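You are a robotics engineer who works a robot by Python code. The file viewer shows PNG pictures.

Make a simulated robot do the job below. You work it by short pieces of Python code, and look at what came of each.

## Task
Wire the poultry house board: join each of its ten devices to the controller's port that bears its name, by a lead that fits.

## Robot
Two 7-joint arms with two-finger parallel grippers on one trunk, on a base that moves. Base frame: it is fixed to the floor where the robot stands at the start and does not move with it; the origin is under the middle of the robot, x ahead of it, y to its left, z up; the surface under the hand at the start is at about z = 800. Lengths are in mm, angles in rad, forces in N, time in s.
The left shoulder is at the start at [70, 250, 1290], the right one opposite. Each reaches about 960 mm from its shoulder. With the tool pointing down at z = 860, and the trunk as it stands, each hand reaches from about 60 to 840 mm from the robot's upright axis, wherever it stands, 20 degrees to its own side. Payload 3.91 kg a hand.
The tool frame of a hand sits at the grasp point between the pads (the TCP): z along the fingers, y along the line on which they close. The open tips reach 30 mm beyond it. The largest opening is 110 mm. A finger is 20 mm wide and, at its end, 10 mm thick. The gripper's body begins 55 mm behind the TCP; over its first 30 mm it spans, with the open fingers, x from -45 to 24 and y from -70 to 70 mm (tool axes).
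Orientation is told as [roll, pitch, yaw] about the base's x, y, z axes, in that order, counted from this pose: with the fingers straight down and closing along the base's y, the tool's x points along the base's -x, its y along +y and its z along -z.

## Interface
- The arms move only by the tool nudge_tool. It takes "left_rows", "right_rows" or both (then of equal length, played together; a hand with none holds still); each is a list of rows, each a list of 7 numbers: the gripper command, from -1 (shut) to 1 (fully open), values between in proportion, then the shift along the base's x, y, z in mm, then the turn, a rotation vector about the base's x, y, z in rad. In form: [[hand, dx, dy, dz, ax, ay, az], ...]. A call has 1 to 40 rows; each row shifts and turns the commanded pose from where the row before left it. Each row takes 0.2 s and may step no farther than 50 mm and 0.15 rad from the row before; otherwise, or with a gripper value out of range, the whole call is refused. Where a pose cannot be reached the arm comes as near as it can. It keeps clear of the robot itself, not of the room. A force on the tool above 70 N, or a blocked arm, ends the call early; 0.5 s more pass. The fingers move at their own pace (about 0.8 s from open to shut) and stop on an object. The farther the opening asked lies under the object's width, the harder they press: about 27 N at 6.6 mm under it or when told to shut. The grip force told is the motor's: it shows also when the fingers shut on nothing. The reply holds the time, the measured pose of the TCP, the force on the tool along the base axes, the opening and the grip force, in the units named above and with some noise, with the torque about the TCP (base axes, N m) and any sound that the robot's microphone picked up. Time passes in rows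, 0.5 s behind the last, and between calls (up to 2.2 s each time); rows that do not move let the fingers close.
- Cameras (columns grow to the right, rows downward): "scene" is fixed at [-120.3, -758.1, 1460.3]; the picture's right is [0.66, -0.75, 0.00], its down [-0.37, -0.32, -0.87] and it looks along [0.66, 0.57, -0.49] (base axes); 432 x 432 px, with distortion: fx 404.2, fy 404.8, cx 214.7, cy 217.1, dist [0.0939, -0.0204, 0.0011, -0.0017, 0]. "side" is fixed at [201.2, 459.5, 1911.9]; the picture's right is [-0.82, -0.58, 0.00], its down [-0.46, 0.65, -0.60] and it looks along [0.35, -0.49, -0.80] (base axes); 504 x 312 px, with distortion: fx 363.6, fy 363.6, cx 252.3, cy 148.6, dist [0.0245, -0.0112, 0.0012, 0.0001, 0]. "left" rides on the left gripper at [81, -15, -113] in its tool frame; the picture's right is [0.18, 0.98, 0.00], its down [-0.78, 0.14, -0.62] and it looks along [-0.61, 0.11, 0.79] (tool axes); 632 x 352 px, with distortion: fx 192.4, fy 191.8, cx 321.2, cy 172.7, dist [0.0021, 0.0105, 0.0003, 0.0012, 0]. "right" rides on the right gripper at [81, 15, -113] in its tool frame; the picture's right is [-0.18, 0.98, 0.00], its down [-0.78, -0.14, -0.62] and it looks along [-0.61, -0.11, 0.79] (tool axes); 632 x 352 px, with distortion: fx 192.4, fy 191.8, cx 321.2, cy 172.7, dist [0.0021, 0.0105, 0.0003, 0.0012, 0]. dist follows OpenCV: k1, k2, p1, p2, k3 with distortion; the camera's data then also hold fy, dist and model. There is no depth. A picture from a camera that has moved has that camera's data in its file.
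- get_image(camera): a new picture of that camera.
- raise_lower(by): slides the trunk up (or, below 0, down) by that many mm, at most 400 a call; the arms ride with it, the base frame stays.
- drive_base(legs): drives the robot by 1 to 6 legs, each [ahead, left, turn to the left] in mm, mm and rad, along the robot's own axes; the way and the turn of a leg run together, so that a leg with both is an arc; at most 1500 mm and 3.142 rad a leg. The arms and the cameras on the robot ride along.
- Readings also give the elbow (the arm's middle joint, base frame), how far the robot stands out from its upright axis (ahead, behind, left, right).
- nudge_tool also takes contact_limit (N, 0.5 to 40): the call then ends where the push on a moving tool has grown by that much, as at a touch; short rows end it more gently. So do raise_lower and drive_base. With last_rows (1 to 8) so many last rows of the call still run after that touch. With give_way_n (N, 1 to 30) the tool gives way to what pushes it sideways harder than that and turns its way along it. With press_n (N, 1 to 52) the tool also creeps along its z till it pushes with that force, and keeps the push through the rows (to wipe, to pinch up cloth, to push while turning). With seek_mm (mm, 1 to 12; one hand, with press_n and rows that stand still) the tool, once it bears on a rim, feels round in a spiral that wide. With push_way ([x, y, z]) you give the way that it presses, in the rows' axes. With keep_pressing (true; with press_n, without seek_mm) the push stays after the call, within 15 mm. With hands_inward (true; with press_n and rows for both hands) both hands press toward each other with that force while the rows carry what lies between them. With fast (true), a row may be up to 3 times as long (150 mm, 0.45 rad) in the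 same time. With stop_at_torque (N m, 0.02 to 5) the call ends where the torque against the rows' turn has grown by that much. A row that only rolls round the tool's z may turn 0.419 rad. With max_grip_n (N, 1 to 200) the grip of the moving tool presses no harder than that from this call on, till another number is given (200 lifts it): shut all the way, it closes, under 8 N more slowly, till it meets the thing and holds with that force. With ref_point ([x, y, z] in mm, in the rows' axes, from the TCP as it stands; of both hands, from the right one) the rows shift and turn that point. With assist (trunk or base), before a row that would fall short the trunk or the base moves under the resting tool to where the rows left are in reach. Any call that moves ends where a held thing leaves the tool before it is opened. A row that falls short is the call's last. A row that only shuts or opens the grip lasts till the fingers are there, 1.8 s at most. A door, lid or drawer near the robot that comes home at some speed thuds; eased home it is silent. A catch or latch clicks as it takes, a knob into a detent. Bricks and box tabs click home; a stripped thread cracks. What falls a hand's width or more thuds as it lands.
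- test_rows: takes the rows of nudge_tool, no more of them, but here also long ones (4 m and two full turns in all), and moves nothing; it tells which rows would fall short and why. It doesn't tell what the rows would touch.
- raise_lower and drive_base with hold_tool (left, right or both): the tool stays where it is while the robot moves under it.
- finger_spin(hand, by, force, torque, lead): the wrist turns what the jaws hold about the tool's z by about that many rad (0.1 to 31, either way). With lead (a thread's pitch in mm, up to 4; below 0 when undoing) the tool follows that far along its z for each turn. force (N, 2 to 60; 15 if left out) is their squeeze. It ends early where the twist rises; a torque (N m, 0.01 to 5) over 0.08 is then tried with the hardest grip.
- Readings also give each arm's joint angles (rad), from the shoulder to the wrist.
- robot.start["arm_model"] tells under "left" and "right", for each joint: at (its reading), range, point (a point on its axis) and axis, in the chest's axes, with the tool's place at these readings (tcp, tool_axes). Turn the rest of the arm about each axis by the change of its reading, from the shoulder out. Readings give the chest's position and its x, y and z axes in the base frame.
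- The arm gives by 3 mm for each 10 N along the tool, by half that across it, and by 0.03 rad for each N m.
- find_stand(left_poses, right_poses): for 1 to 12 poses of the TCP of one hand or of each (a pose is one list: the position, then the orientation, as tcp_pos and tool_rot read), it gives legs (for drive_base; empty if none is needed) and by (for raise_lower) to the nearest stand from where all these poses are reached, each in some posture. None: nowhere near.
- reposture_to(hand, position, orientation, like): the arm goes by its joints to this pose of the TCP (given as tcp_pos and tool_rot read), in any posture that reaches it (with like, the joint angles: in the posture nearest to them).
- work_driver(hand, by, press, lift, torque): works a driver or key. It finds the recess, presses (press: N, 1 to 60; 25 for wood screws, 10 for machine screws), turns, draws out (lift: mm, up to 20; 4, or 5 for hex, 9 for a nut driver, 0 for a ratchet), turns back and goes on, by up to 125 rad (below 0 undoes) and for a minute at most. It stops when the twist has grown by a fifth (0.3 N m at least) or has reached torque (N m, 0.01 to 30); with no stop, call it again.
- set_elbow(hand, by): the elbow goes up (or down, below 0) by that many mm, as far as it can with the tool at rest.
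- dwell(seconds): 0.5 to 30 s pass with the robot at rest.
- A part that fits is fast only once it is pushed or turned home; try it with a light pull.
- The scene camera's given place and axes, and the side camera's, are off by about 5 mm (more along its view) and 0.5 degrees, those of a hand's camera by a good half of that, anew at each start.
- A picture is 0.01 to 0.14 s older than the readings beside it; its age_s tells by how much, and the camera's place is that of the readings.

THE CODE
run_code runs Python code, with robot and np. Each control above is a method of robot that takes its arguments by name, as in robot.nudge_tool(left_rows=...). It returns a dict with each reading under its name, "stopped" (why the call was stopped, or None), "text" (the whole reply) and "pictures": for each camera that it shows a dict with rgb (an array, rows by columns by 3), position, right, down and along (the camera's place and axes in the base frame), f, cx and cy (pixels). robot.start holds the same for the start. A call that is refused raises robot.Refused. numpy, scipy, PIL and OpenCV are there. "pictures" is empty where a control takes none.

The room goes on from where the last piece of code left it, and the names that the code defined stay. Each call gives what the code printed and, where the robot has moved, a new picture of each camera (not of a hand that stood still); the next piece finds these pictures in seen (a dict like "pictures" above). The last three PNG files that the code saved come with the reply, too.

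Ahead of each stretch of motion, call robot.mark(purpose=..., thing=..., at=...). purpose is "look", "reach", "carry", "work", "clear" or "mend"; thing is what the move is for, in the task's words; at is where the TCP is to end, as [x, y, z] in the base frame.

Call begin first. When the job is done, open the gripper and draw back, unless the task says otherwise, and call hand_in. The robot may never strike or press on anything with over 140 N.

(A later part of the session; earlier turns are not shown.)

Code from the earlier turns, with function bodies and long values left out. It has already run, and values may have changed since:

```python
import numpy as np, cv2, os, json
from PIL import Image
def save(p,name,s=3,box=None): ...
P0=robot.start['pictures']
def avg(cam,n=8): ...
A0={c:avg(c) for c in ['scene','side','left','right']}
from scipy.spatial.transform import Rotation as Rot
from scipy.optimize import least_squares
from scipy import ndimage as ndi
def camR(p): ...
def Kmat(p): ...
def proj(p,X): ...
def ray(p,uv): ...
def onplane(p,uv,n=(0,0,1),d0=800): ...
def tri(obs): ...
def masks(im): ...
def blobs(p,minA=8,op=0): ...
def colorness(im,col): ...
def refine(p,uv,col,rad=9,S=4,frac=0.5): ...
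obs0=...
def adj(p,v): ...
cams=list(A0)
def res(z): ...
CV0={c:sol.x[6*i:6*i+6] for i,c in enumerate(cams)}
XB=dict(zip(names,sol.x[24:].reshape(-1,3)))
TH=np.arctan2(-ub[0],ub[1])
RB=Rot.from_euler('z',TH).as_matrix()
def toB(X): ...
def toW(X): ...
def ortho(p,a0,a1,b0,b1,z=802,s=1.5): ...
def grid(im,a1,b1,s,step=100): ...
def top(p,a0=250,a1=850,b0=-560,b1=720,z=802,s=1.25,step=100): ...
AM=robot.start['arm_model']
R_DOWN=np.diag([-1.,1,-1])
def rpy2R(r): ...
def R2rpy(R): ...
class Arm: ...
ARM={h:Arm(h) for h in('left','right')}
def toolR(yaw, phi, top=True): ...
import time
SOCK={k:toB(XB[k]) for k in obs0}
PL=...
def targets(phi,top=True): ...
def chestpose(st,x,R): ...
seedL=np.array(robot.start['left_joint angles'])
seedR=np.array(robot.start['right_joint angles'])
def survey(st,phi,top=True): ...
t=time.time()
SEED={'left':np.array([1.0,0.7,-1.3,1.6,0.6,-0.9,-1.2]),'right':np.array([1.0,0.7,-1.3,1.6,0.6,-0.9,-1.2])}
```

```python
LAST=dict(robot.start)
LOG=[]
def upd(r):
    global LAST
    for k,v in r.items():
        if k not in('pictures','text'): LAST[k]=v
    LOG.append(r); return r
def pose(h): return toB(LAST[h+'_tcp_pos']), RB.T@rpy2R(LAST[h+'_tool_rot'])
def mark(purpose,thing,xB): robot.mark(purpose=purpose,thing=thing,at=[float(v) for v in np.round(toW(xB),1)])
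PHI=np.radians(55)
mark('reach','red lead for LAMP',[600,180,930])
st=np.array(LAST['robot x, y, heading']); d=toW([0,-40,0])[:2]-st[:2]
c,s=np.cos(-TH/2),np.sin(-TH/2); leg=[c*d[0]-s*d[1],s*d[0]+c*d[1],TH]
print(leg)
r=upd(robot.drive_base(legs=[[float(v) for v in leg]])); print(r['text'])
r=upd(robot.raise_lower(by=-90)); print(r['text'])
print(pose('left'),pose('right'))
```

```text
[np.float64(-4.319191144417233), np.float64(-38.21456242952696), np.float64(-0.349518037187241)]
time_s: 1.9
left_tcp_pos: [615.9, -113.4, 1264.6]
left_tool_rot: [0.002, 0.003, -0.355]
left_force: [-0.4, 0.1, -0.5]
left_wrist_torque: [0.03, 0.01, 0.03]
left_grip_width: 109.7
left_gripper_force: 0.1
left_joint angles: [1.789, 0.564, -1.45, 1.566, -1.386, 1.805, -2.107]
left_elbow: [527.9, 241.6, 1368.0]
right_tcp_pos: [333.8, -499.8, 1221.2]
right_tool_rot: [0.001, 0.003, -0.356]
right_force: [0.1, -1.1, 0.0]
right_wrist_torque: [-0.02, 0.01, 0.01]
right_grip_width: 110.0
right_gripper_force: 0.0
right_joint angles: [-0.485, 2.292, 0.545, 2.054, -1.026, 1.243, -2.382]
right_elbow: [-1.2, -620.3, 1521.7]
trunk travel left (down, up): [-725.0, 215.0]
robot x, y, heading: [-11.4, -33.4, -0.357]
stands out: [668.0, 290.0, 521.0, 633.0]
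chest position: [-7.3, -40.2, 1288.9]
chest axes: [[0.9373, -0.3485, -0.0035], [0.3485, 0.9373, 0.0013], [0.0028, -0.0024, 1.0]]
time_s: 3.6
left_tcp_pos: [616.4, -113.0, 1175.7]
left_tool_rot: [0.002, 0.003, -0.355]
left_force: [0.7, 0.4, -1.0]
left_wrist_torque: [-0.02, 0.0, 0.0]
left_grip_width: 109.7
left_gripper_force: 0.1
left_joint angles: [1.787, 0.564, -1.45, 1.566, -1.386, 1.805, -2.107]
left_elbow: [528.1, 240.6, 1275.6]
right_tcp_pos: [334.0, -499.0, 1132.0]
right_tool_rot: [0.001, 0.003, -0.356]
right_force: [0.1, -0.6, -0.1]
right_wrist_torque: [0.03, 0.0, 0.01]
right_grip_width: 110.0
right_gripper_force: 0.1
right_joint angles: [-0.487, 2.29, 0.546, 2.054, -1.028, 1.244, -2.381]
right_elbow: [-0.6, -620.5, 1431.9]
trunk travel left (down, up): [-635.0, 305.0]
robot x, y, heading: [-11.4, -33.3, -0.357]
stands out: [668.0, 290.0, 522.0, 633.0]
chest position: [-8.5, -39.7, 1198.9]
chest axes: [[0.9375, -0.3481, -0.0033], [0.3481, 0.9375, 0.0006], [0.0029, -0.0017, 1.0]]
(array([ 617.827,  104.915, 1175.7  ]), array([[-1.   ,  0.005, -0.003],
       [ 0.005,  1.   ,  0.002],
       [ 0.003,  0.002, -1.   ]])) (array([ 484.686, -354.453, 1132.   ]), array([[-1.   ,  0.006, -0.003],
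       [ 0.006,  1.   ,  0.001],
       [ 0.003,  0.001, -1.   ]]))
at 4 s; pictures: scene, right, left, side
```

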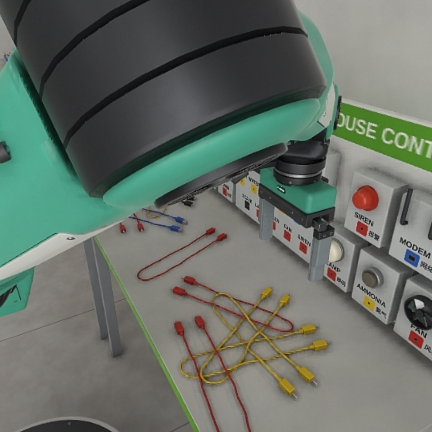

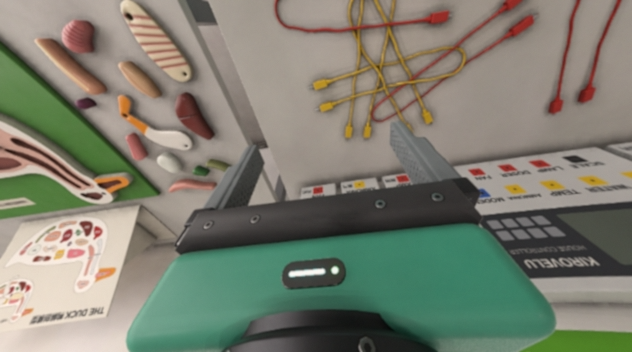

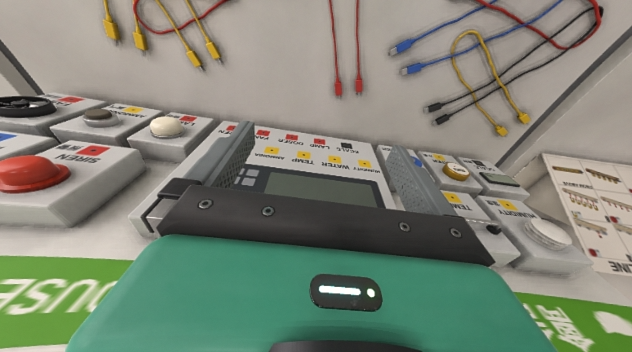

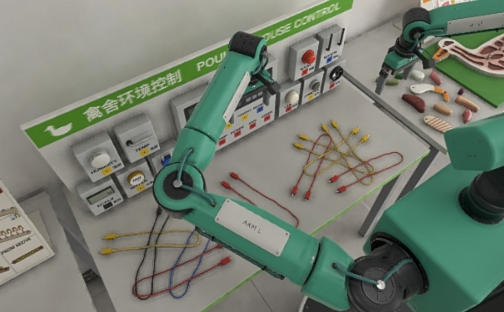

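```python
def avg(cam,n=8):
    ps=[robot.get_image(camera=cam)['pictures'][cam] for i in range(n)]
    p=dict(ps[-1]); p['rgb']=np.mean([q['rgb'].astype(float) for q in ps],0).round().astype(np.uint8)
    for k in('position','right','down','along'): p[k]=np.mean([q[k] for q in ps],0)
    p['sd']=np.std([q['position'] for q in ps],0); p['cam']=cam
    return p
A2={c:avg(c,12) for c in ['scene','side','left','right']}
for c in A2: print(c,A2[c]['position'],A2[c]['sd'])
for c in A0: A0[c]['cam']=c
# camera pose -> tool pose (nominal mount)
CAMT={'left':np.array([81,-15,-113.]),'right':np.array([81,15,-113.])}
for h in CAMT:
    x=np.array(LAST[h+'_tcp_pos']);R=rpy2R(LAST[h+'_tool_rot'])
    print(h,(A2[h]['position']-x)@R, camR(A2[h])@R)
    x=np.array(robot.start[h+'_tcp_pos']);R=rpy2R(robot.start[h+'_tool_rot'])
    print(h,(P0[h]['position']-x)@R, camR(P0[h])@R)
save(A2['left'],'a.png',2.5);save(A2['right'],'b.png',2.5);save(A2['side'],'c.png',3)
```

```text
scene [-120.3 -758.1 1460.3] [0. 0. 0.]
side [ 201.2  459.5 1911.9] [0. 0. 0.]
left [ 534.2  -98.8 1287.6] [0. 0. 0.]
right [ 263.7 -457.5 1245.2] [0. 0. 0.]
left [  82.346  -15.034 -111.684] [[ 0.177  0.984  0.   ]
 [-0.773  0.139 -0.619]
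 [-0.609  0.109  0.786]]
left [  79.652  -13.941 -112.041] [[ 0.176  0.984 -0.002]
 [-0.776  0.138 -0.616]
 [-0.606  0.11   0.788]]
right [  80.695   14.509 -112.944] [[-0.179  0.984 -0.   ]
 [-0.774 -0.141 -0.617]
 [-0.607 -0.11   0.787]]
right [  79.7     12.155 -112.245] [[-0.18   0.984 -0.003]
 [-0.775 -0.144 -0.615]
 [-0.605 -0.109  0.789]]
at 4 s; pictures: a.png, b.png, c.png
```

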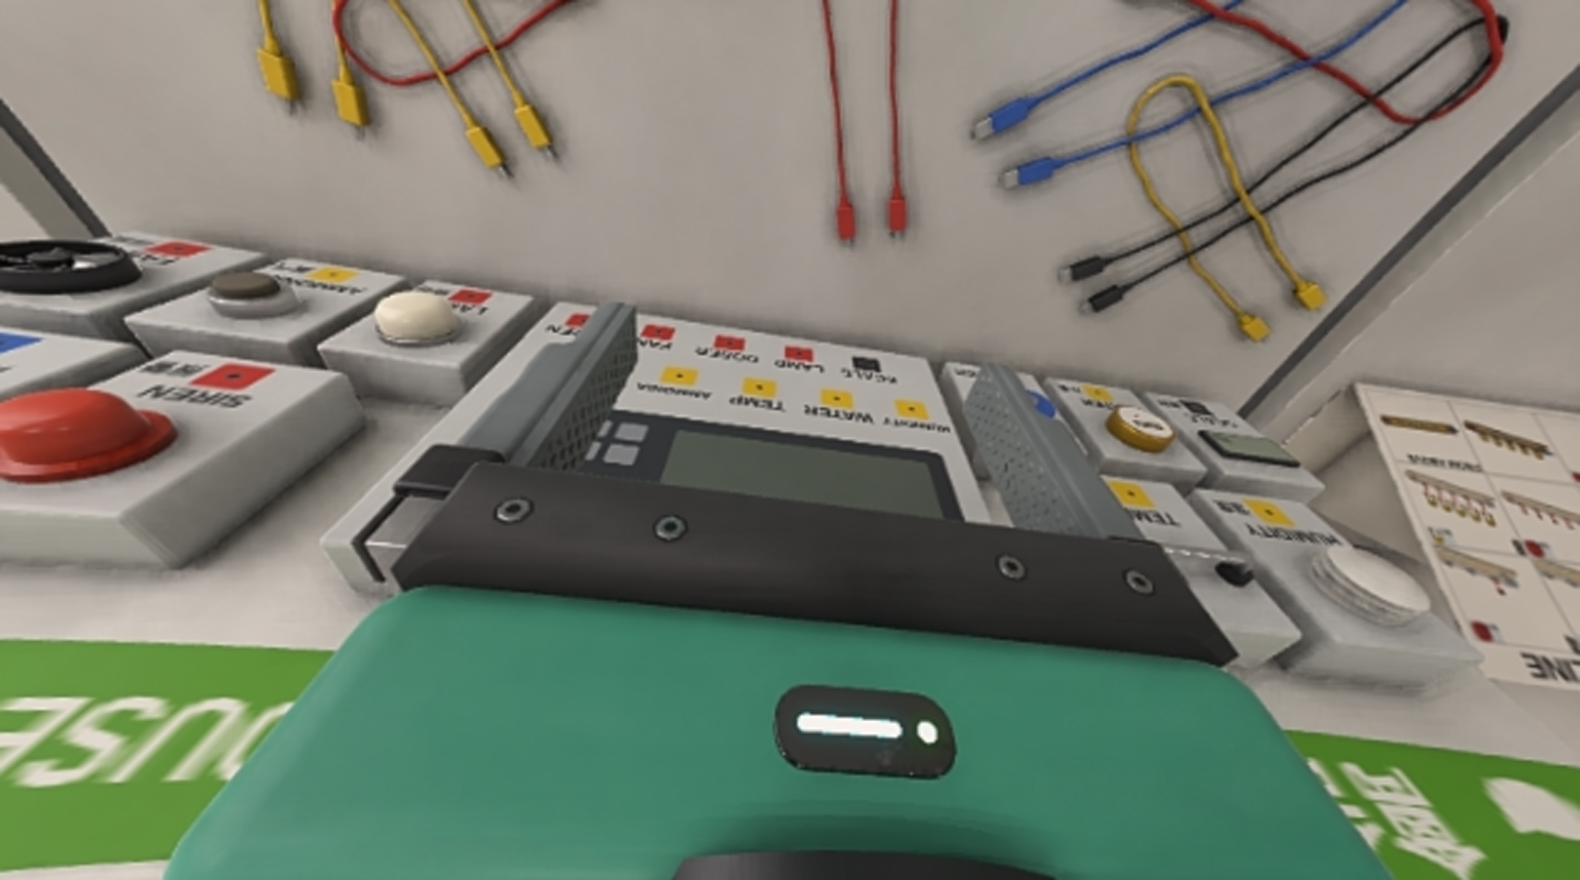

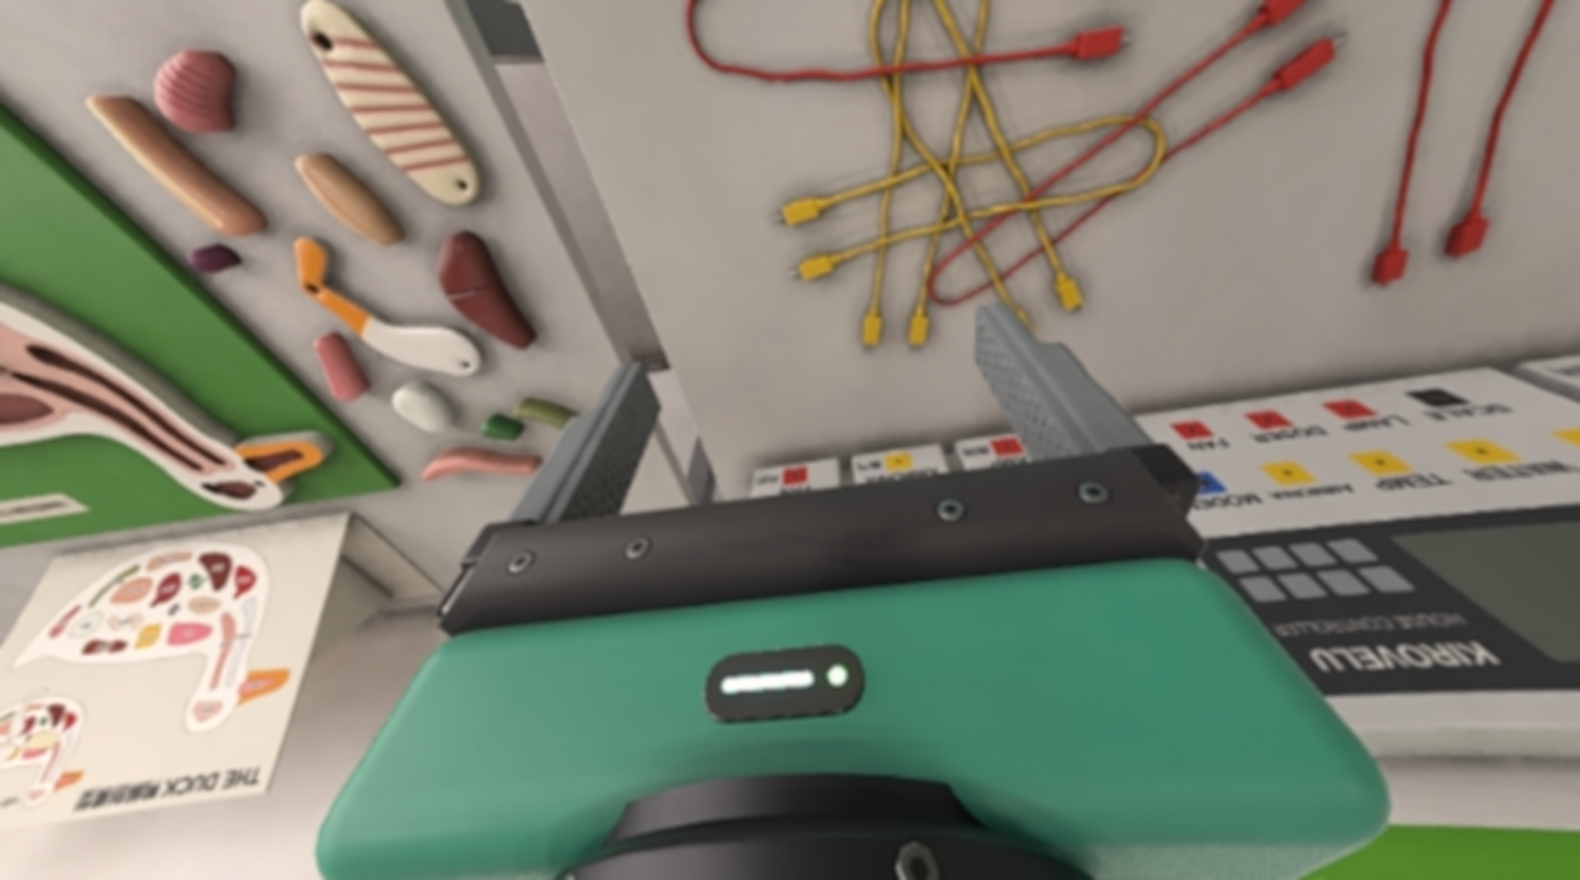

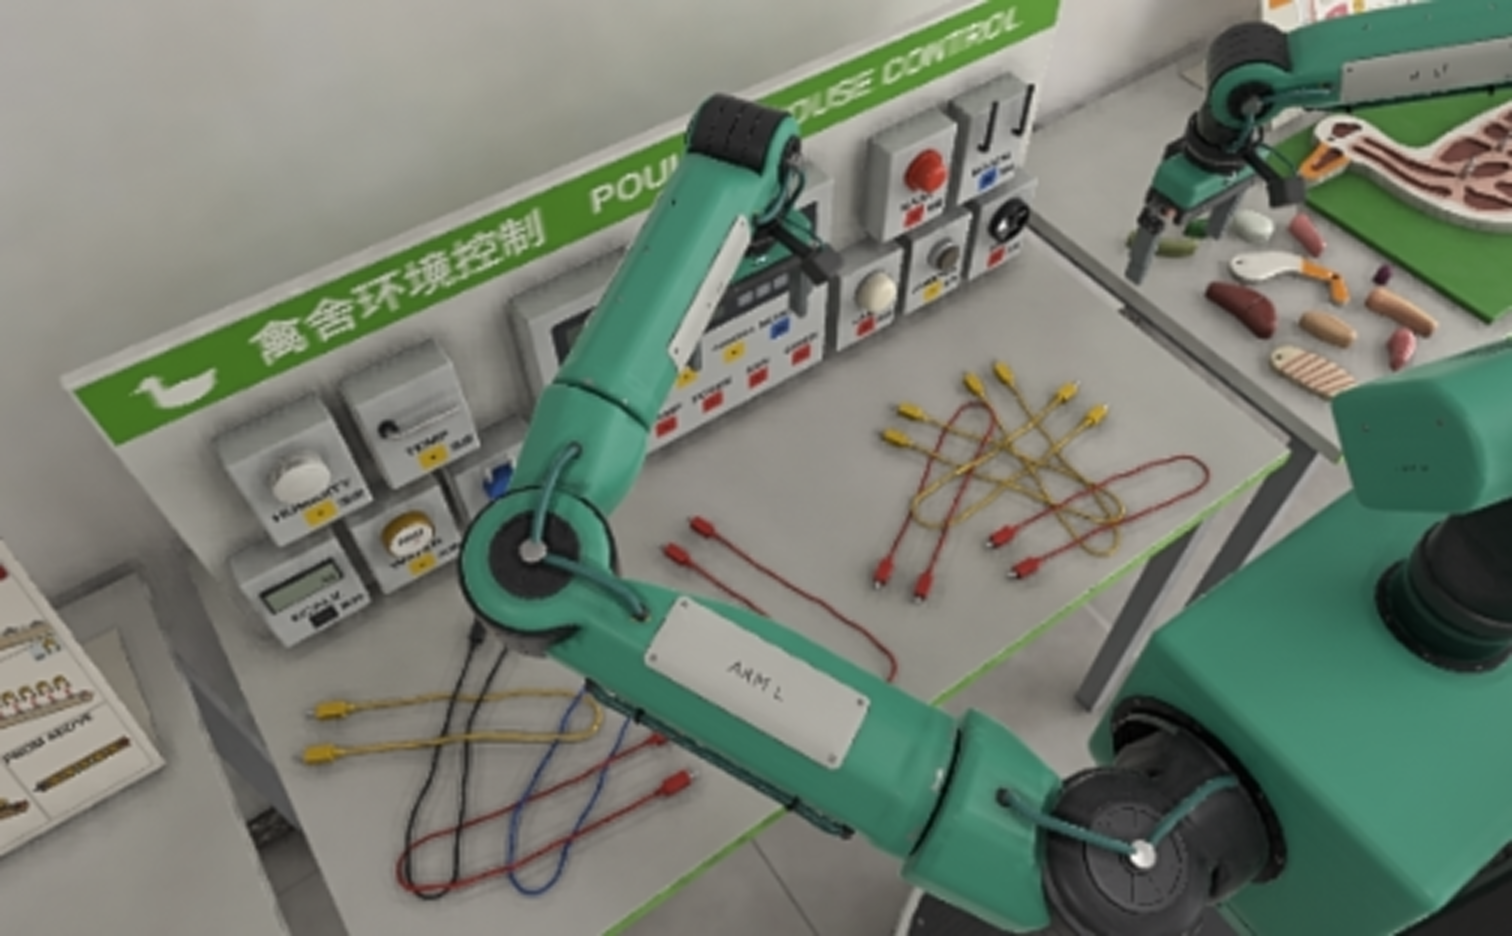

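```python
COL={k:v[0] for k,v in obs0.items()}
HE={c:np.zeros(6) for c in cams}   # corrections in camera frame
def corr(p,v=None):
    v=HE[p['cam']] if v is None else v
    q=dict(p); R=camR(p); q['position']=p['position']+R.T@v[:3]
    R=Rot.from_rotvec(v[3:6]).as_matrix()@R; q['right'],q['down'],q['along']=R; return q
def inB(p):
    q=dict(p)
    for k in('position','right','down','along'): q[k]=toB(p[k])
    return q
for c in cams:
    R=camR(A0[c]); HE[c]=np.r_[R@CV0[c][:3],-R@CV0[c][3:]]
def cb(p): return inB(corr(p))
def sample(q,X,shape,img=None):
    uv=proj(q,X).astype(np.float32); c=(X-q['position'])@camR(q).T
    uv[(c[:,2]<=0)|(np.hypot(c[:,0],c[:,1])>2.2*c[:,2])]=-10
    return cv2.remap(q['rgb'] if img is None else img,uv[:,0].reshape(shape),uv[:,1].reshape(shape),cv2.INTER_CUBIC)
def face(q,b0,b1,z0,z1,s=1.5,a=768.6):
    bb=b1-(np.arange(int((b1-b0)*s))+.5)/s; zz=z1-(np.arange(int((z1-z0)*s))+.5)/s
    Z,B=np.meshgrid(zz,bb,indexing='ij'); return sample(q,np.c_[np.full(Z.size,a),B.ravel(),Z.ravel()],Z.shape)
def sockobs(p,k,q=None,verbose=False):
    q=cb(p) if q is None else q; x=SOCK[k]; s=4;h=24
    uv=proj(q,x)[0]; H,W=p['rgb'].shape[:2]
    if (x-q['position'])@q['along']<30 or not(8<uv[0]<W-8 and 6<uv[1]<H-6): return None
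    im=face(q,x[1]-h,x[1]+h,x[2]-h,x[2]+h,s,x[0]); c=colorness(im,COL[k])
    mid=c[(h-8)*s:(h+8)*s,(h-8)*s:(h+8)*s]; hi=np.percentile(mid,80); lo=np.percentile(c,30)
    if hi-lo<35: return None
    m=ndi.binary_fill_holes(c>(hi+lo)/2); m=ndi.binary_opening(m,np.ones((13,13))); L,n=ndi.label(m)
    if n==0: return None
    ids=L[(h-8)*s:(h+8)*s,(h-8)*s:(h+8)*s]; ids=ids[ids>0]
    if not len(ids): return None
    ys,xs=np.nonzero(L==np.bincount(ids).argmax())
    w,hh=xs.std()*12**.5/s,ys.std()*12**.5/s
    X=np.array([x[0],x[1]+h-(xs.mean()+.5)/s,x[2]+h-(ys.mean()+.5)/s])
    if verbose: print(p['cam'],k,(X-x).round(1),round(w,1),round(hh,1),round(len(xs)/s/s))
    return proj(q,X)[0],w,hh,X
for p in [A2['left'],A2['right'],A2['side'],A0['scene']]:
    for k in SOCK: sockobs(p,k,verbose=True)
Image.fromarray(np.vstack([face(cb(p),-500,640,800,1130,1.4) for p in [A0['scene'],A2['side'],A2['left']]])).save('a.png')
```

```text
left cHUM [ 0.   2.3 -2.4] 26.8 24.9 683
left cWAT [ 0.   1.8 -2.5] 26.9 24.7 681
left cTEM [ 0.   1.  -2.7] 27.1 24.6 684
left cAMM [ 0.   0.1 -2.6] 26.9 24.6 681
left cSCA [ 0.   2.  -2.7] 27.5 24.8 687
left cLAM [ 0.   1.3 -3.2] 26.9 25.4 704
left cDOS [ 0.   0.7 -3. ] 27.4 25.9 730
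left cFAN [ 0.   0.2 -3. ] 26.9 25.7 708
left cSIR [ 0.  -7.5 -2.9] 14.7 27.8 418
left dHUM [ 0.   5.8 -0.9] 27.6 25.3 716
left dTEM [ 0.   3.5 -1.4] 27.0 25.5 705
left dSCA [ 0.   6.2 -3.5] 25.7 23.8 618
left dWAT [ 0.   4.2 -2.1] 26.2 24.9 670
left dSIR [ 0.  -2.  -1.9] 27.3 25.9 722
left dLAM [ 0.  -1.  -3.2] 26.6 25.3 692
left dAMM [ 0.  -1.6 -3.4] 26.6 25.3 690
left dFAN [ 0.  -2.2 -4. ] 27.3 25.9 721
right cWAT [ 0.  5. -1.] 26.2 24.8 665
right cTEM [ 0.   4.9 -1. ] 26.2 24.6 660
right cAMM [ 0.   4.8 -0.8] 26.0 24.4 652
right cSCA [ 0.   4.9 -1. ] 25.9 24.5 645
right cLAM [ 0.   4.8 -1.6] 26.7 25.2 693
right cDOS [ 0.   5.1 -1.2] 26.5 24.7 671
right cFAN [ 0.   4.8 -0.8] 26.3 24.2 656
right dSIR [  0.   -0.2 -12.6] 48.0 22.8 1095
right dLAM [ 0.   4.3 -0.8] 26.2 25.3 686
right dAMM [ 0.   4.3 -0.5] 25.2 23.7 619
right dFAN [ 0.   3.6 -0.9] 25.8 24.6 656
side cTEM [ 0.   0.5 -2.3] 23.9 24.0 588
side cAMM [ 0.   0.  -0.4] 25.8 24.8 660
side cMOD [0.  0.9 0.4] 27.6 26.6 762
side cLAM [ 0.  -0.5 -0.6] 26.0 25.3 682
side cDOS [0.  0.1 0.1] 25.8 24.3 652
side cFAN [ 0.  -0.2 -0.2] 25.5 24.3 644
side cSIR [ 0.  -0.3 -0.2] 25.6 24.8 657
side dHUM [ 0.   0.2 -0.1] 26.0 24.6 662
side dTEM [ 0.  -0.3 -0. ] 25.7 24.7 654
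side dSCA [ 0.  -0.3 -0.2] 26.4 23.3 617
side dWAT [ 0.  -0.3  0.8] 25.3 24.9 654
side dSIR [ 0.   0.1 -0.4] 25.5 24.8 654
side dMOD [ 0.   0.4 -0.3] 27.3 26.2 742
side dLAM [ 0.  -0.3 -0.7] 25.8 25.4 672
side dAMM [ 0.   0.2 -0.7] 24.7 25.0 634
side dFAN [ 0.  -0.6 -1.4] 25.3 24.3 632
scene cHUM [ 0. -0.  0.] 27.2 24.1 678
scene cWAT [ 0.   0.2 -0.2] 26.9 24.2 674
scene cTEM [ 0.  -0.1 -0.2] 25.8 24.6 657
scene cAMM [ 0.  -0.1  0. ] 26.0 24.6 660
scene cMOD [ 0.  -0.  -0.1] 29.0 27.1 810
scene cSCA [ 0.  -0.2  0.3] 25.4 25.2 646
scene cLAM [ 0.   0.4 -0.3] 27.2 24.9 702
scene cDOS [ 0.   0.  -0.1] 26.8 24.9 690
scene cFAN [0.  0.2 0.1] 27.4 25.0 706
scene cSIR [ 0.   0.3 -0.1] 27.3 25.1 706
scene dHUM [ 0.   0.6 -0.3] 26.9 23.7 659
scene dTEM [0.  0.1 0.1] 25.1 24.2 626
scene dSCA [ 0.   0.4 -0.3] 24.8 23.4 585
scene dWAT [ 0.  -0.8  1.1] 25.4 23.6 613
scene dDOS [ 0.   1.  -0.5] 26.7 24.5 674
scene dSIR [ 0.  -0.2  0.4] 27.4 25.3 711
scene dMOD [ 0.   0.3 -0.2] 28.5 26.7 778
scene dLAM [ 0.   0.2 -0. ] 27.2 25.1 704
scene dAMM [0.  0.3 0. ] 27.0 24.9 689
scene dFAN [ 0.   0.4 -0.4] 27.4 25.3 707
at 4 s; pictures: a.png
```

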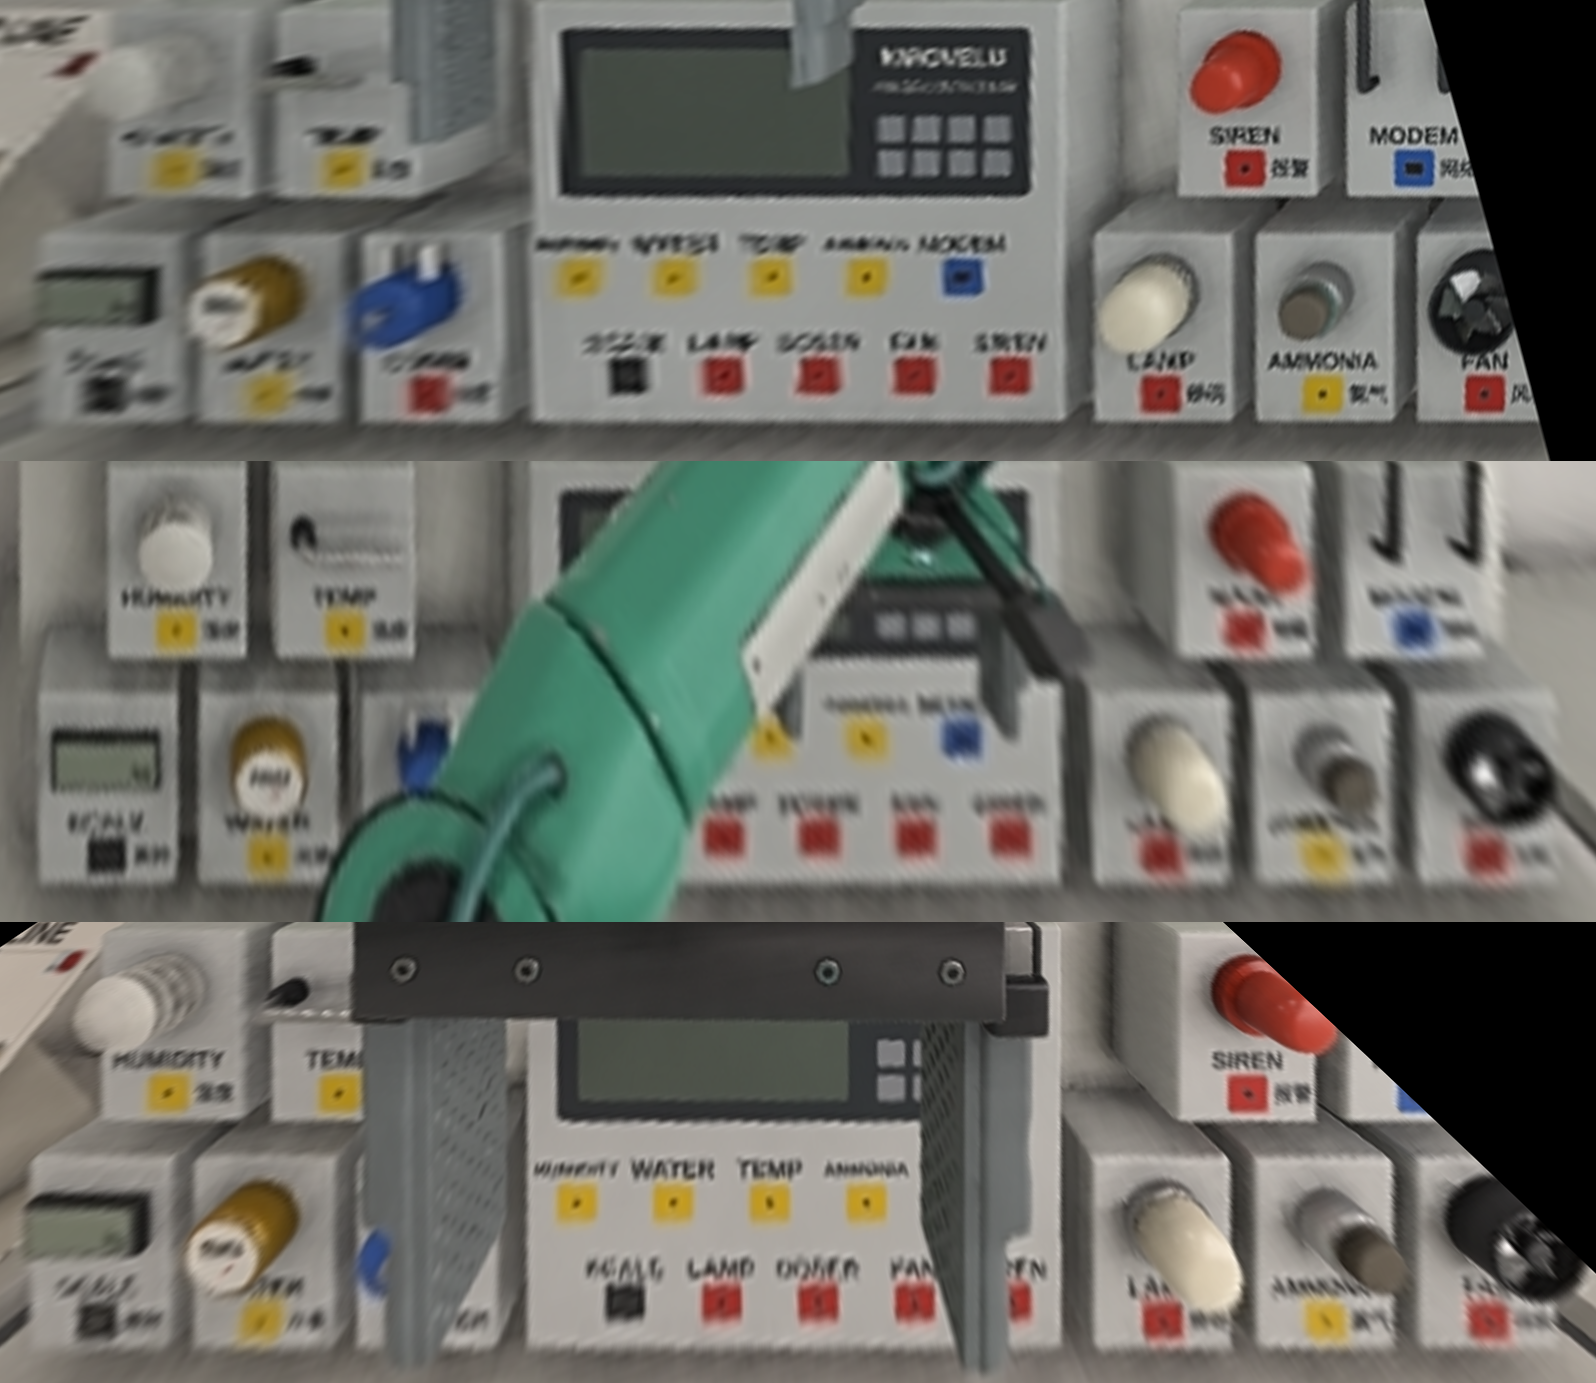

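```python
def chest():
    return toB(LAST['chest position']), RB.T@np.array(LAST['chest axes']).T
def fkB(h,q):
    c,Rc=chest(); x,R,P,A=ARM[h].fk(np.array(q)); return c+Rc@(x+[4,0,-1.5]),Rc@R,c+(P+[4,0,0])@Rc.T
def ikB(h,x,R,q=None,**k):
    c,Rc=chest(); q=np.array(LAST[h+'_joint angles']) if q is None else np.array(q,float)
    return ARM[h].ik(Rc.T@(x-c)-[4,0,-1.5],Rc.T@R,q,**k)
def hull(h):
    pts=[[sx,sy,30] for sx in(-10,10) for sy in(-65,65)]+[[sx,sy,z] for sx in(-45,30) for sy in(-80,80) for z in(-55,-120)]
    c=CAMT[h]; pts+=[c+[sx,sy,sz] for sx in(-15,40) for sy in(-22,22) for sz in(-45,12)]
    return np.array(pts,float)
def jpath(h,q1,n=11):
    q0=np.array(LAST[h+'_joint angles'])
    for t in np.linspace(0,1,n):
        x,R,P=fkB(h,q0+t*(np.array(q1)-q0)); H=x+hull(h)@R.T
        print(round(t,2),x.round(),'max a',H[:,0].max().round(),'min z',H[:,2].min().round(),'b',H[:,1].min().round(),H[:,1].max().round(),'elbow',P[3].round())
R=toolR(np.radians(14),PHI); xh=np.array([652,148,806.])-R[:,2]*28+[-10,0,100]
q,err,mg,P=ikB('left',xh,R,SEED['left']); print(q,err,mg,xh)
jpath('left',q)
```

```text
[ 1.126  0.722 -1.519  2.035  0.203 -1.53  -1.516] 2.1398205276472726e-13 0.4769519777161748 [619.745 142.451 922.06 ]
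0.0 [ 616.  105. 1175.] max a 662.0 min z 1145.0 b 25.0 186.0 elbow [ 417.  405. 1277.]
0.1 [ 606.   38. 1146.] max a 658.0 min z 1095.0 b -33.0 156.0 elbow [ 419.  411. 1253.]
0.2 [ 595.  -20. 1140.] max a 660.0 min z 1075.0 b -90.0 122.0 elbow [ 418.  416. 1230.]
0.3 [ 592.  -62. 1150.] max a 668.0 min z 1080.0 b -121.0 87.0 elbow [ 416.  421. 1207.]
0.4 [ 604.  -82. 1164.] max a 681.0 min z 1088.0 b -123.0 59.0 elbow [ 413.  427. 1185.]
0.5 [ 629.  -80. 1168.] max a 699.0 min z 1083.0 b -124.0 64.0 elbow [ 408.  432. 1163.]
0.6 [ 660.  -58. 1153.] max a 728.0 min z 1069.0 b -118.0 92.0 elbow [ 401.  437. 1142.]
0.7 [ 685.  -19. 1113.] max a 750.0 min z 1052.0 b -89.0 124.0 elbow [ 393.  442. 1121.]
0.8 [ 691.   30. 1053.] max a 744.0 min z 1016.0 b -41.0 152.0 elbow [ 384.  448. 1102.]
0.9 [670.  86. 985.] max a 705.0 min z 957.0 b 9.0 178.0 elbow [ 373.  453. 1083.]
1.0 [620. 142. 922.] max a 665.0 min z 897.0 b 35.0 213.0 elbow [ 361.  458. 1065.]
at 4 s; pictures: none, as the robot has not moved
```

```python
from scipy.spatial.transform import Slerp
def g_of(w): return float(np.clip(w/55-1,-1,1))
def rows_from(x0,R0,poses):
    rows=[]
    for x,R,g in poses:
        d=toW(x-x0); w=toW(Rot.from_matrix(R@R0.T).as_rotvec()); rows.append([float(g)]+[float(v) for v in d]+[float(v) for v in w]); x0,R0=x,R
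    return rows
def resample(dense,vs=38.,vr=0.135,ease=True):
    # dense: list of (x,R,g); choose rows evenly by the larger of shift and turn, easing in and out
    X=np.array([d[0] for d in dense]); Rs=Rot.from_matrix([d[1] for d in dense]); G=np.array([d[2] for d in dense])
    c=np.maximum(np.linalg.norm(np.diff(X,axis=0),axis=1)/vs,(Rs[1:]*Rs[:-1].inv()).magnitude()/vr)+1e-6
    s=np.r_[0,np.cumsum(c)]; n=max(int(np.ceil(s[-1])),1)
    w=np.ones(n)
    if ease and s[-1]>1.2:
        n=int(np.ceil(s[-1]+1.2)); w=np.ones(n); w[0]=.55; w[-1]=.35
        if n>3: w[-2]=.8
    t=np.minimum(np.cumsum(w)/w.sum()*s[-1],s[-1])
    Ri=Slerp(s,Rs)(t).as_matrix()
    return [(np.array([np.interp(tt,s,X[:,i]) for i in range(3)]),Ri[j],np.interp(tt,s,G)) for j,tt in enumerate(t)]
def simpath(h,poses,q=None,every=2):
    q=np.array(LAST[h+'_joint angles']) if q is None else q
    for i,(x,R,g) in enumerate(poses):
        q,err,mg,P=ikB(h,x,R,q,it=10,center=0.02); H=x+hull(h)@R.T
        if i%every==0 or i==len(poses)-1: print(i,x.round(),q.round(2),round(err),'max a',H[:,0].max().round(),'min z',H[:,2].min().round())
    return q
h='left'; x0,R0=pose(h); q0=np.array(LAST['left_joint angles'])
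Rh=toolR(np.radians(14),PHI)
dense=[]
for t in np.linspace(0,1,101):
    xq,Rq,P=fkB(h,q0+t*(q-q0)); w=xq-Rq[:,2]*190
    dense.append((xq+np.array([-70,60,-30])*np.sin(np.pi*t),Rq,1+(g_of(38)-1)*t))
dense[0]=(x0,R0,1); dense[-1]=(xh,Rh,g_of(38))
ps=resample(dense); print(len(ps)); simpath(h,ps)
rows=rows_from(x0,R0,ps); r=robot.test_rows(left_rows=rows); print(r)
```

```text
31
0 [ 610.   95. 1165.] [ 1.78  0.58 -1.47  1.6  -1.35  1.73 -2.09] 0 max a 656.0 min z 1131.0
2 [ 586.   60. 1139.] [ 1.69  0.64 -1.43  1.7  -1.26  1.5  -2.02] 0 max a 638.0 min z 1089.0
4 [ 563.   29. 1125.] [ 1.59  0.69 -1.37  1.79 -1.19  1.28 -1.96] 0 max a 624.0 min z 1064.0
6 [ 545.    4. 1123.] [ 1.48  0.73 -1.31  1.87 -1.14  1.07 -1.88] 0 max a 615.0 min z 1054.0
8 [ 535.  -14. 1126.] [ 1.37  0.77 -1.26  1.93 -1.1   0.86 -1.8 ] 0 max a 611.0 min z 1056.0
10 [ 535.  -23. 1133.] [ 1.27  0.79 -1.22  1.99 -1.08  0.65 -1.71] 0 max a 612.0 min z 1063.0
12 [ 543.  -25. 1138.] [ 1.2   0.81 -1.21  2.02 -1.09  0.43 -1.57] 0 max a 620.0 min z 1057.0
14 [ 560.  -20. 1138.] [ 1.22  0.84 -1.3   2.05 -1.15  0.17 -1.36] 0 max a 629.0 min z 1053.0
16 [ 581.   -9. 1131.] [ 1.51  0.86 -1.71  2.07 -1.09 -0.23 -1.16] 0 max a 648.0 min z 1045.0
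18 [ 605.    8. 1115.] [ 1.55  0.84 -1.82  2.08 -0.8  -0.46 -1.26] 0 max a 673.0 min z 1037.0
20 [ 627.   28. 1090.] [ 1.53  0.82 -1.84  2.08 -0.56 -0.64 -1.31] 0 max a 692.0 min z 1028.0
22 [ 643.   51. 1058.] [ 1.48  0.81 -1.83  2.08 -0.36 -0.81 -1.35] 0 max a 702.0 min z 1012.0
24 [ 652.   76. 1020.] [ 1.43  0.78 -1.81  2.07 -0.17 -0.99 -1.37] 0 max a 701.0 min z 983.0
26 [649. 102. 979.] [ 1.37  0.76 -1.77  2.06  0.01 -1.18 -1.38] 0 max a 686.0 min z 950.0
28 [634. 128. 941.] [ 1.32  0.73 -1.74  2.04  0.18 -1.38 -1.38] 0 max a 673.0 min z 914.0
30 [620. 142. 922.] [ 1.29  0.72 -1.72  2.04  0.27 -1.5  -1.38] 0 max a 665.0 min z 897.0
{'stopped': None, 'text': 'every row is in reach', 'every row is in reach': '', 'pictures': {}}
at 4 s; pictures: scene, side
```

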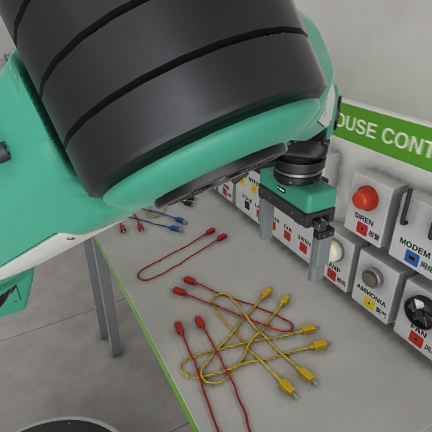

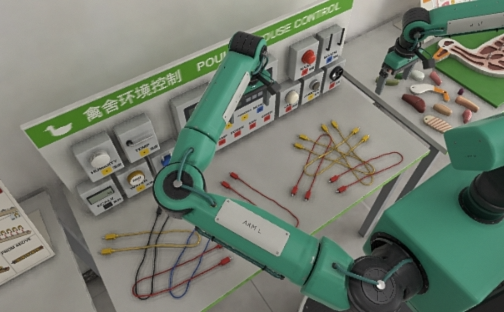

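```python
x0,R0=pose('left')
dense=[]
for t in np.linspace(0,1,101):
    xq,Rq,P=fkB('left',q0+t*(q-q0))
    dense.append((x0+(xh-x0)*t+np.array([-15,-20,10])*np.sin(np.pi*t),Rq,1+(g_of(38)-1)*t))
dense[0]=(x0,R0,1); dense[-1]=(xh,Rh,g_of(38))
ps=resample(dense); print(len(ps)); qe=simpath('left',ps,every=3)
rows=rows_from(x0,R0,ps); r=robot.test_rows(left_rows=rows); print(r['text'])
if qe[5]<0 and r['text']=='every row is in reach':
    mark('reach','red lead for LAMP, first plug',xh)
    r=upd(robot.nudge_tool(left_rows=rows)); print(r['text']); print(pose('left'),xh,Rh)
```

```text
31
0 [ 617.  104. 1171.] [ 1.79  0.59 -1.46  1.57 -1.34  1.74 -2.12] 0 max a 663.0 min z 1137.0
3 [ 612.  102. 1147.] [ 1.66  0.73 -1.39  1.62 -1.17  1.47 -2.15] 0 max a 668.0 min z 1091.0
6 [ 608.  100. 1123.] [ 1.47  0.83 -1.29  1.66 -0.99  1.23 -2.17] 0 max a 678.0 min z 1055.0
9 [ 605.  100. 1099.] [ 1.25  0.91 -1.19  1.71 -0.81  0.98 -2.17] 0 max a 681.0 min z 1029.0
12 [ 604.  102. 1075.] [ 1.01  0.95 -1.07  1.79 -0.64  0.71 -2.16] 0 max a 680.0 min z 993.0
15 [ 604.  105. 1050.] [ 0.78  0.96 -0.95  1.88 -0.51  0.41 -2.12] 0 max a 668.0 min z 964.0
18 [ 605.  110. 1025.] [ 0.6   0.94 -0.88  1.99 -0.45  0.06 -2.02] 0 max a 674.0 min z 946.0
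21 [608. 117. 998.] [ 0.57  0.92 -0.94  2.08 -0.37 -0.36 -1.91] 0 max a 670.0 min z 945.0
24 [612. 126. 971.] [ 0.61  0.86 -1.    2.14 -0.21 -0.82 -1.88] 0 max a 661.0 min z 935.0
27 [616. 135. 943.] [ 0.67  0.73 -1.02  2.12 -0.07 -1.27 -1.88] 0 max a 649.0 min z 916.0
30 [620. 142. 922.] [ 0.72  0.62 -1.03  2.03  0.01 -1.57 -1.87] 0 max a 665.0 min z 897.0
every row is in reach
time_s: 11.0
left_tcp_pos: [630.3, -78.3, 920.3]
left_tool_rot: [-0.005, 0.96, 3.031]
left_force: [0.4, -0.2, -0.6]
left_wrist_torque: [0.01, 0.05, -0.02]
left_grip_width: 37.5
left_gripper_force: 0.1
left_joint angles: [0.625, 0.576, -0.916, 2.039, -0.044, -1.566, -1.967]
left_elbow: [408.9, 290.1, 926.8]
right_tcp_pos: [334.5, -499.1, 1131.9]
right_tool_rot: [0.001, 0.003, -0.356]
right_force: [1.3, -0.6, -0.3]
right_wrist_torque: [0.0, -0.03, 0.01]
right_grip_width: 110.0
right_gripper_force: 0.0
right_joint angles: [-0.49, 2.292, 0.546, 2.053, -1.028, 1.244, -2.382]
right_elbow: [-0.8, -621.1, 1433.7]
left joints allow a turn about the tool's z of: [2.269, -2.618]
trunk travel left (down, up): [-635.0, 305.0]
robot x, y, heading: [-11.4, -33.3, -0.357]
stands out: [651.0, 290.0, 537.0, 632.0]
chest position: [-8.6, -39.6, 1198.4]
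chest axes: [[0.9375, -0.3481, -0.0032], [0.3481, 0.9375, 0.0005], [0.0028, -0.0016, 1.0]]
(array([619.004, 142.277, 920.3  ]), array([[ 0.557,  0.241,  0.795],
       [ 0.136, -0.971,  0.199],
       [ 0.819, -0.003, -0.574]])) [619.745 142.451 922.06 ] [[ 0.557  0.242  0.795]
 [ 0.139 -0.97   0.198]
 [ 0.819  0.    -0.574]]
at 11 s; pictures: scene, left, side
```

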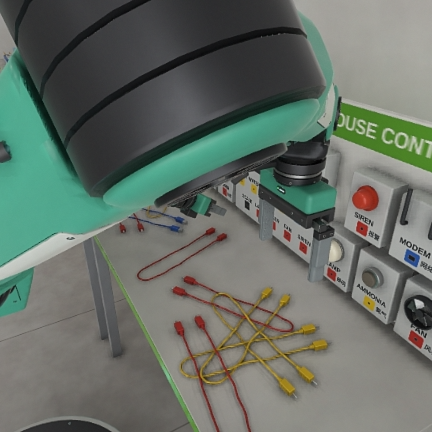

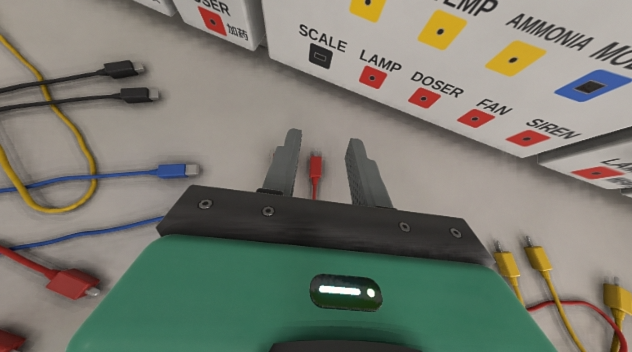

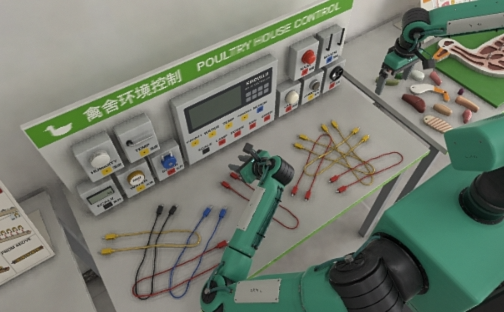

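```python
A3=avg('left',8)
DB=[]  # (picture, stance, {socket: uv})
def addobs(p,stance,verbose=False,q=None,skip=()):
    o={}
    for k in SOCK:
        if k in skip: continue
        r=sockobs(p,k,q=q,verbose=verbose)
        if r is None: continue
        uv,w,hh,X=r; w0,h0=(28,26.5) if COL[k]=='blu' else (26.2,24.7)
        if abs(w-w0)<1.7 and abs(hh-h0)<1.5 and np.linalg.norm(X-SOCK[k])<12: o[k]=uv
    DB.append((p,stance,o)); return o
for c in A0: addobs(A0[c],0)
for c in ('left','right','side'): addobs(A2[c],1)
addobs(A3,1,True)
print([(d[0]['cam'],len(d[2])) for d in DB])
SK=list(SOCK)
from scipy.sparse import lil_matrix
def BA(sp=0.6,sr=0.002,verbose=True,extra=None):
    global HE,SOCK,PERP,BOARD
    nP=len(DB); nS=max(d[1] for d in DB)+1
    def unpack(z):
        he={c:z[6*i:6*i+6] for i,c in enumerate(cams)}; bd=z[24:27]; bz=z[27:67].reshape(-1,2)
        X=np.c_[bd[0]+bd[1]*(bz[:,0]-70)+bd[2]*(bz[:,1]-900),bz]
        return he,bd,X,z[67:67+3*nS].reshape(-1,3),z[67+3*nS:].reshape(-1,6)
    def cam_of(i,he,stv,pp):
        p,s,o=DB[i]; q=inB(corr(p,he[p['cam']]+(pp[i] if p['cam'] in ARM else 0)))
        if s!=CURST and p['cam'] in ARM:
            Rz=Rot.from_euler('z',stv[s][2]).as_matrix()
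            for k in('position','right','down','along'): q[k]=Rz@q[k]
            q['position']=q['position']+[stv[s][0],stv[s][1],0]
        return q
    def f(z,det=False):
        he,bd,X,stv,pp=unpack(z); r=[];D=[]
        for i,(p,s,o) in enumerate(DB):
            if not o: continue
            q=cam_of(i,he,stv,pp); e=proj(q,X[[SK.index(k) for k in o]])-np.array(list(o.values())); r.append(e.ravel()/0.15); D.append((p['cam'],len(o),np.sqrt((e**2).mean()).round(2),pp[i].round(4)))
        for c in cams:
            s_=1 if c in('scene','side') else .55; r.append(he[c]/np.r_[[4*s_]*3,[.007*s_]*3])
        r.append((stv/[2,2,.003]).ravel()); r.append((pp/np.r_[[sp]*3,[sr]*3]).ravel()); r.append([bd[2]/0.001])
        if extra: r.append(extra(he,X))
        return D if det else np.concatenate(r)
    z0=np.r_[np.concatenate([HE[c] for c in cams]),SOCK['cDOS'][0],0,0,np.array([SOCK[k][1:] for k in SK]).ravel(),np.zeros(3*nS),np.zeros(6*nP)]
    sol=least_squares(f,z0,loss='soft_l1',f_scale=2,x_scale='jac')
    he,bd,X,stv,pp=unpack(sol.x); HE={c:he[c].copy() for c in cams}; SOCK={k:X[i].copy() for i,k in enumerate(SK)}; PERP=pp; BOARD=bd
    if verbose:
        for d in f(sol.x,True): print(d)
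        print(HE,bd,stv); print({k:v.round(1).tolist() for k,v in SOCK.items()})
CURST=1
t=time.time();BA();print(time.time()-t)
save(A3,'a.png',5,(160,30,480,230))
```

```text
left cWAT [ 0.  -2.  -1.7] 27.7 15.1 363
left cTEM [0.  0.2 4.4] 27.4 25.5 705
left cAMM [0.  1.  4.6] 27.5 25.5 708
left cMOD [0.  2.1 4.6] 27.5 25.5 708
left cSCA [ 0.  -0.8  5.5] 27.5 25.3 702
left cLAM [ 0.  -0.   5.1] 27.3 25.2 700
left cDOS [0.  1.1 5.6] 27.2 25.2 696
left cFAN [0.  1.9 5.8] 27.2 25.2 694
left cSIR [0.  2.8 5.9] 27.2 25.2 697
left dDOS [ 0.  -2.   4.5] 27.1 25.1 689
left dLAM [0.  4.4 6.2] 27.2 25.4 703
[('scene', 20), ('side', 16), ('left', 14), ('right', 12), ('left', 16), ('right', 10), ('side', 15), ('left', 10)]
('scene', 20, np.float64(0.05), array([ 0.,  0., -0.,  0.,  0., -0.]))
('side', 16, np.float64(0.05), array([ 0.,  0.,  0., -0.,  0., -0.]))
('left', 14, np.float64(0.07), array([-0.343, -0.223, -0.231,  0.   ,  0.001,  0.   ]))
('right', 12, np.float64(0.07), array([ 0.482,  0.103, -0.083,  0.001, -0.001, -0.   ]))
('left', 16, np.float64(0.05), array([ 0.338,  0.201,  0.672, -0.001,  0.   ,  0.001]))
('right', 10, np.float64(0.05), array([-0.676,  0.035, -0.043, -0.   , -0.   , -0.   ]))
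('side', 15, np.float64(0.05), array([-0., -0., -0.,  0.,  0.,  0.]))
('left', 10, np.float64(0.05), array([-0.135,  0.06 , -0.147,  0.001, -0.   , -0.001]))
{'scene': array([-2.113, -0.869,  5.176,  0.004,  0.006, -0.003]), 'side': array([ 3.497, -0.359, -2.044,  0.002,  0.002, -0.003]), 'left': array([-2.041,  0.525,  3.789,  0.003,  0.003, -0.001]), 'right': array([-2.12 ,  2.033, -1.832,  0.001, -0.003, -0.001])} [768.08    0.001  -0.   ] [[-1.816  0.039  0.001]
 [-0.     0.     0.   ]]
{'cHUM': [768.2, 225.3, 934.2], 'cWAT': [768.1, 157.3, 934.2], 'cTEM': [768.1, 89.0, 934.3], 'cAMM': [768.0, 20.9, 934.3], 'cMOD': [768.0, -47.2, 934.3], 'cSCA': [768.2, 191.2, 863.9], 'cLAM': [768.1, 122.9, 864.1], 'cDOS': [768.1, 54.9, 864.1], 'cFAN': [768.0, -13.4, 864.1], 'cSIR': [768.0, -81.4, 864.1], 'dHUM': [768.3, 512.9, 1011.3], 'dTEM': [768.3, 392.8, 1011.2], 'dSCA': [768.4, 562.7, 850.6], 'dWAT': [768.4, 447.4, 850.7], 'dDOS': [768.3, 332.3, 850.8], 'dSIR': [767.8, -248.3, 1011.3], 'dMOD': [767.7, -368.6, 1011.6], 'dLAM': [767.9, -188.5, 851.2], 'dAMM': [767.8, -303.6, 850.9], 'dFAN': [767.8, -419.1, 850.9]}
7.779415845870972
at 11 s; pictures: a.png
```

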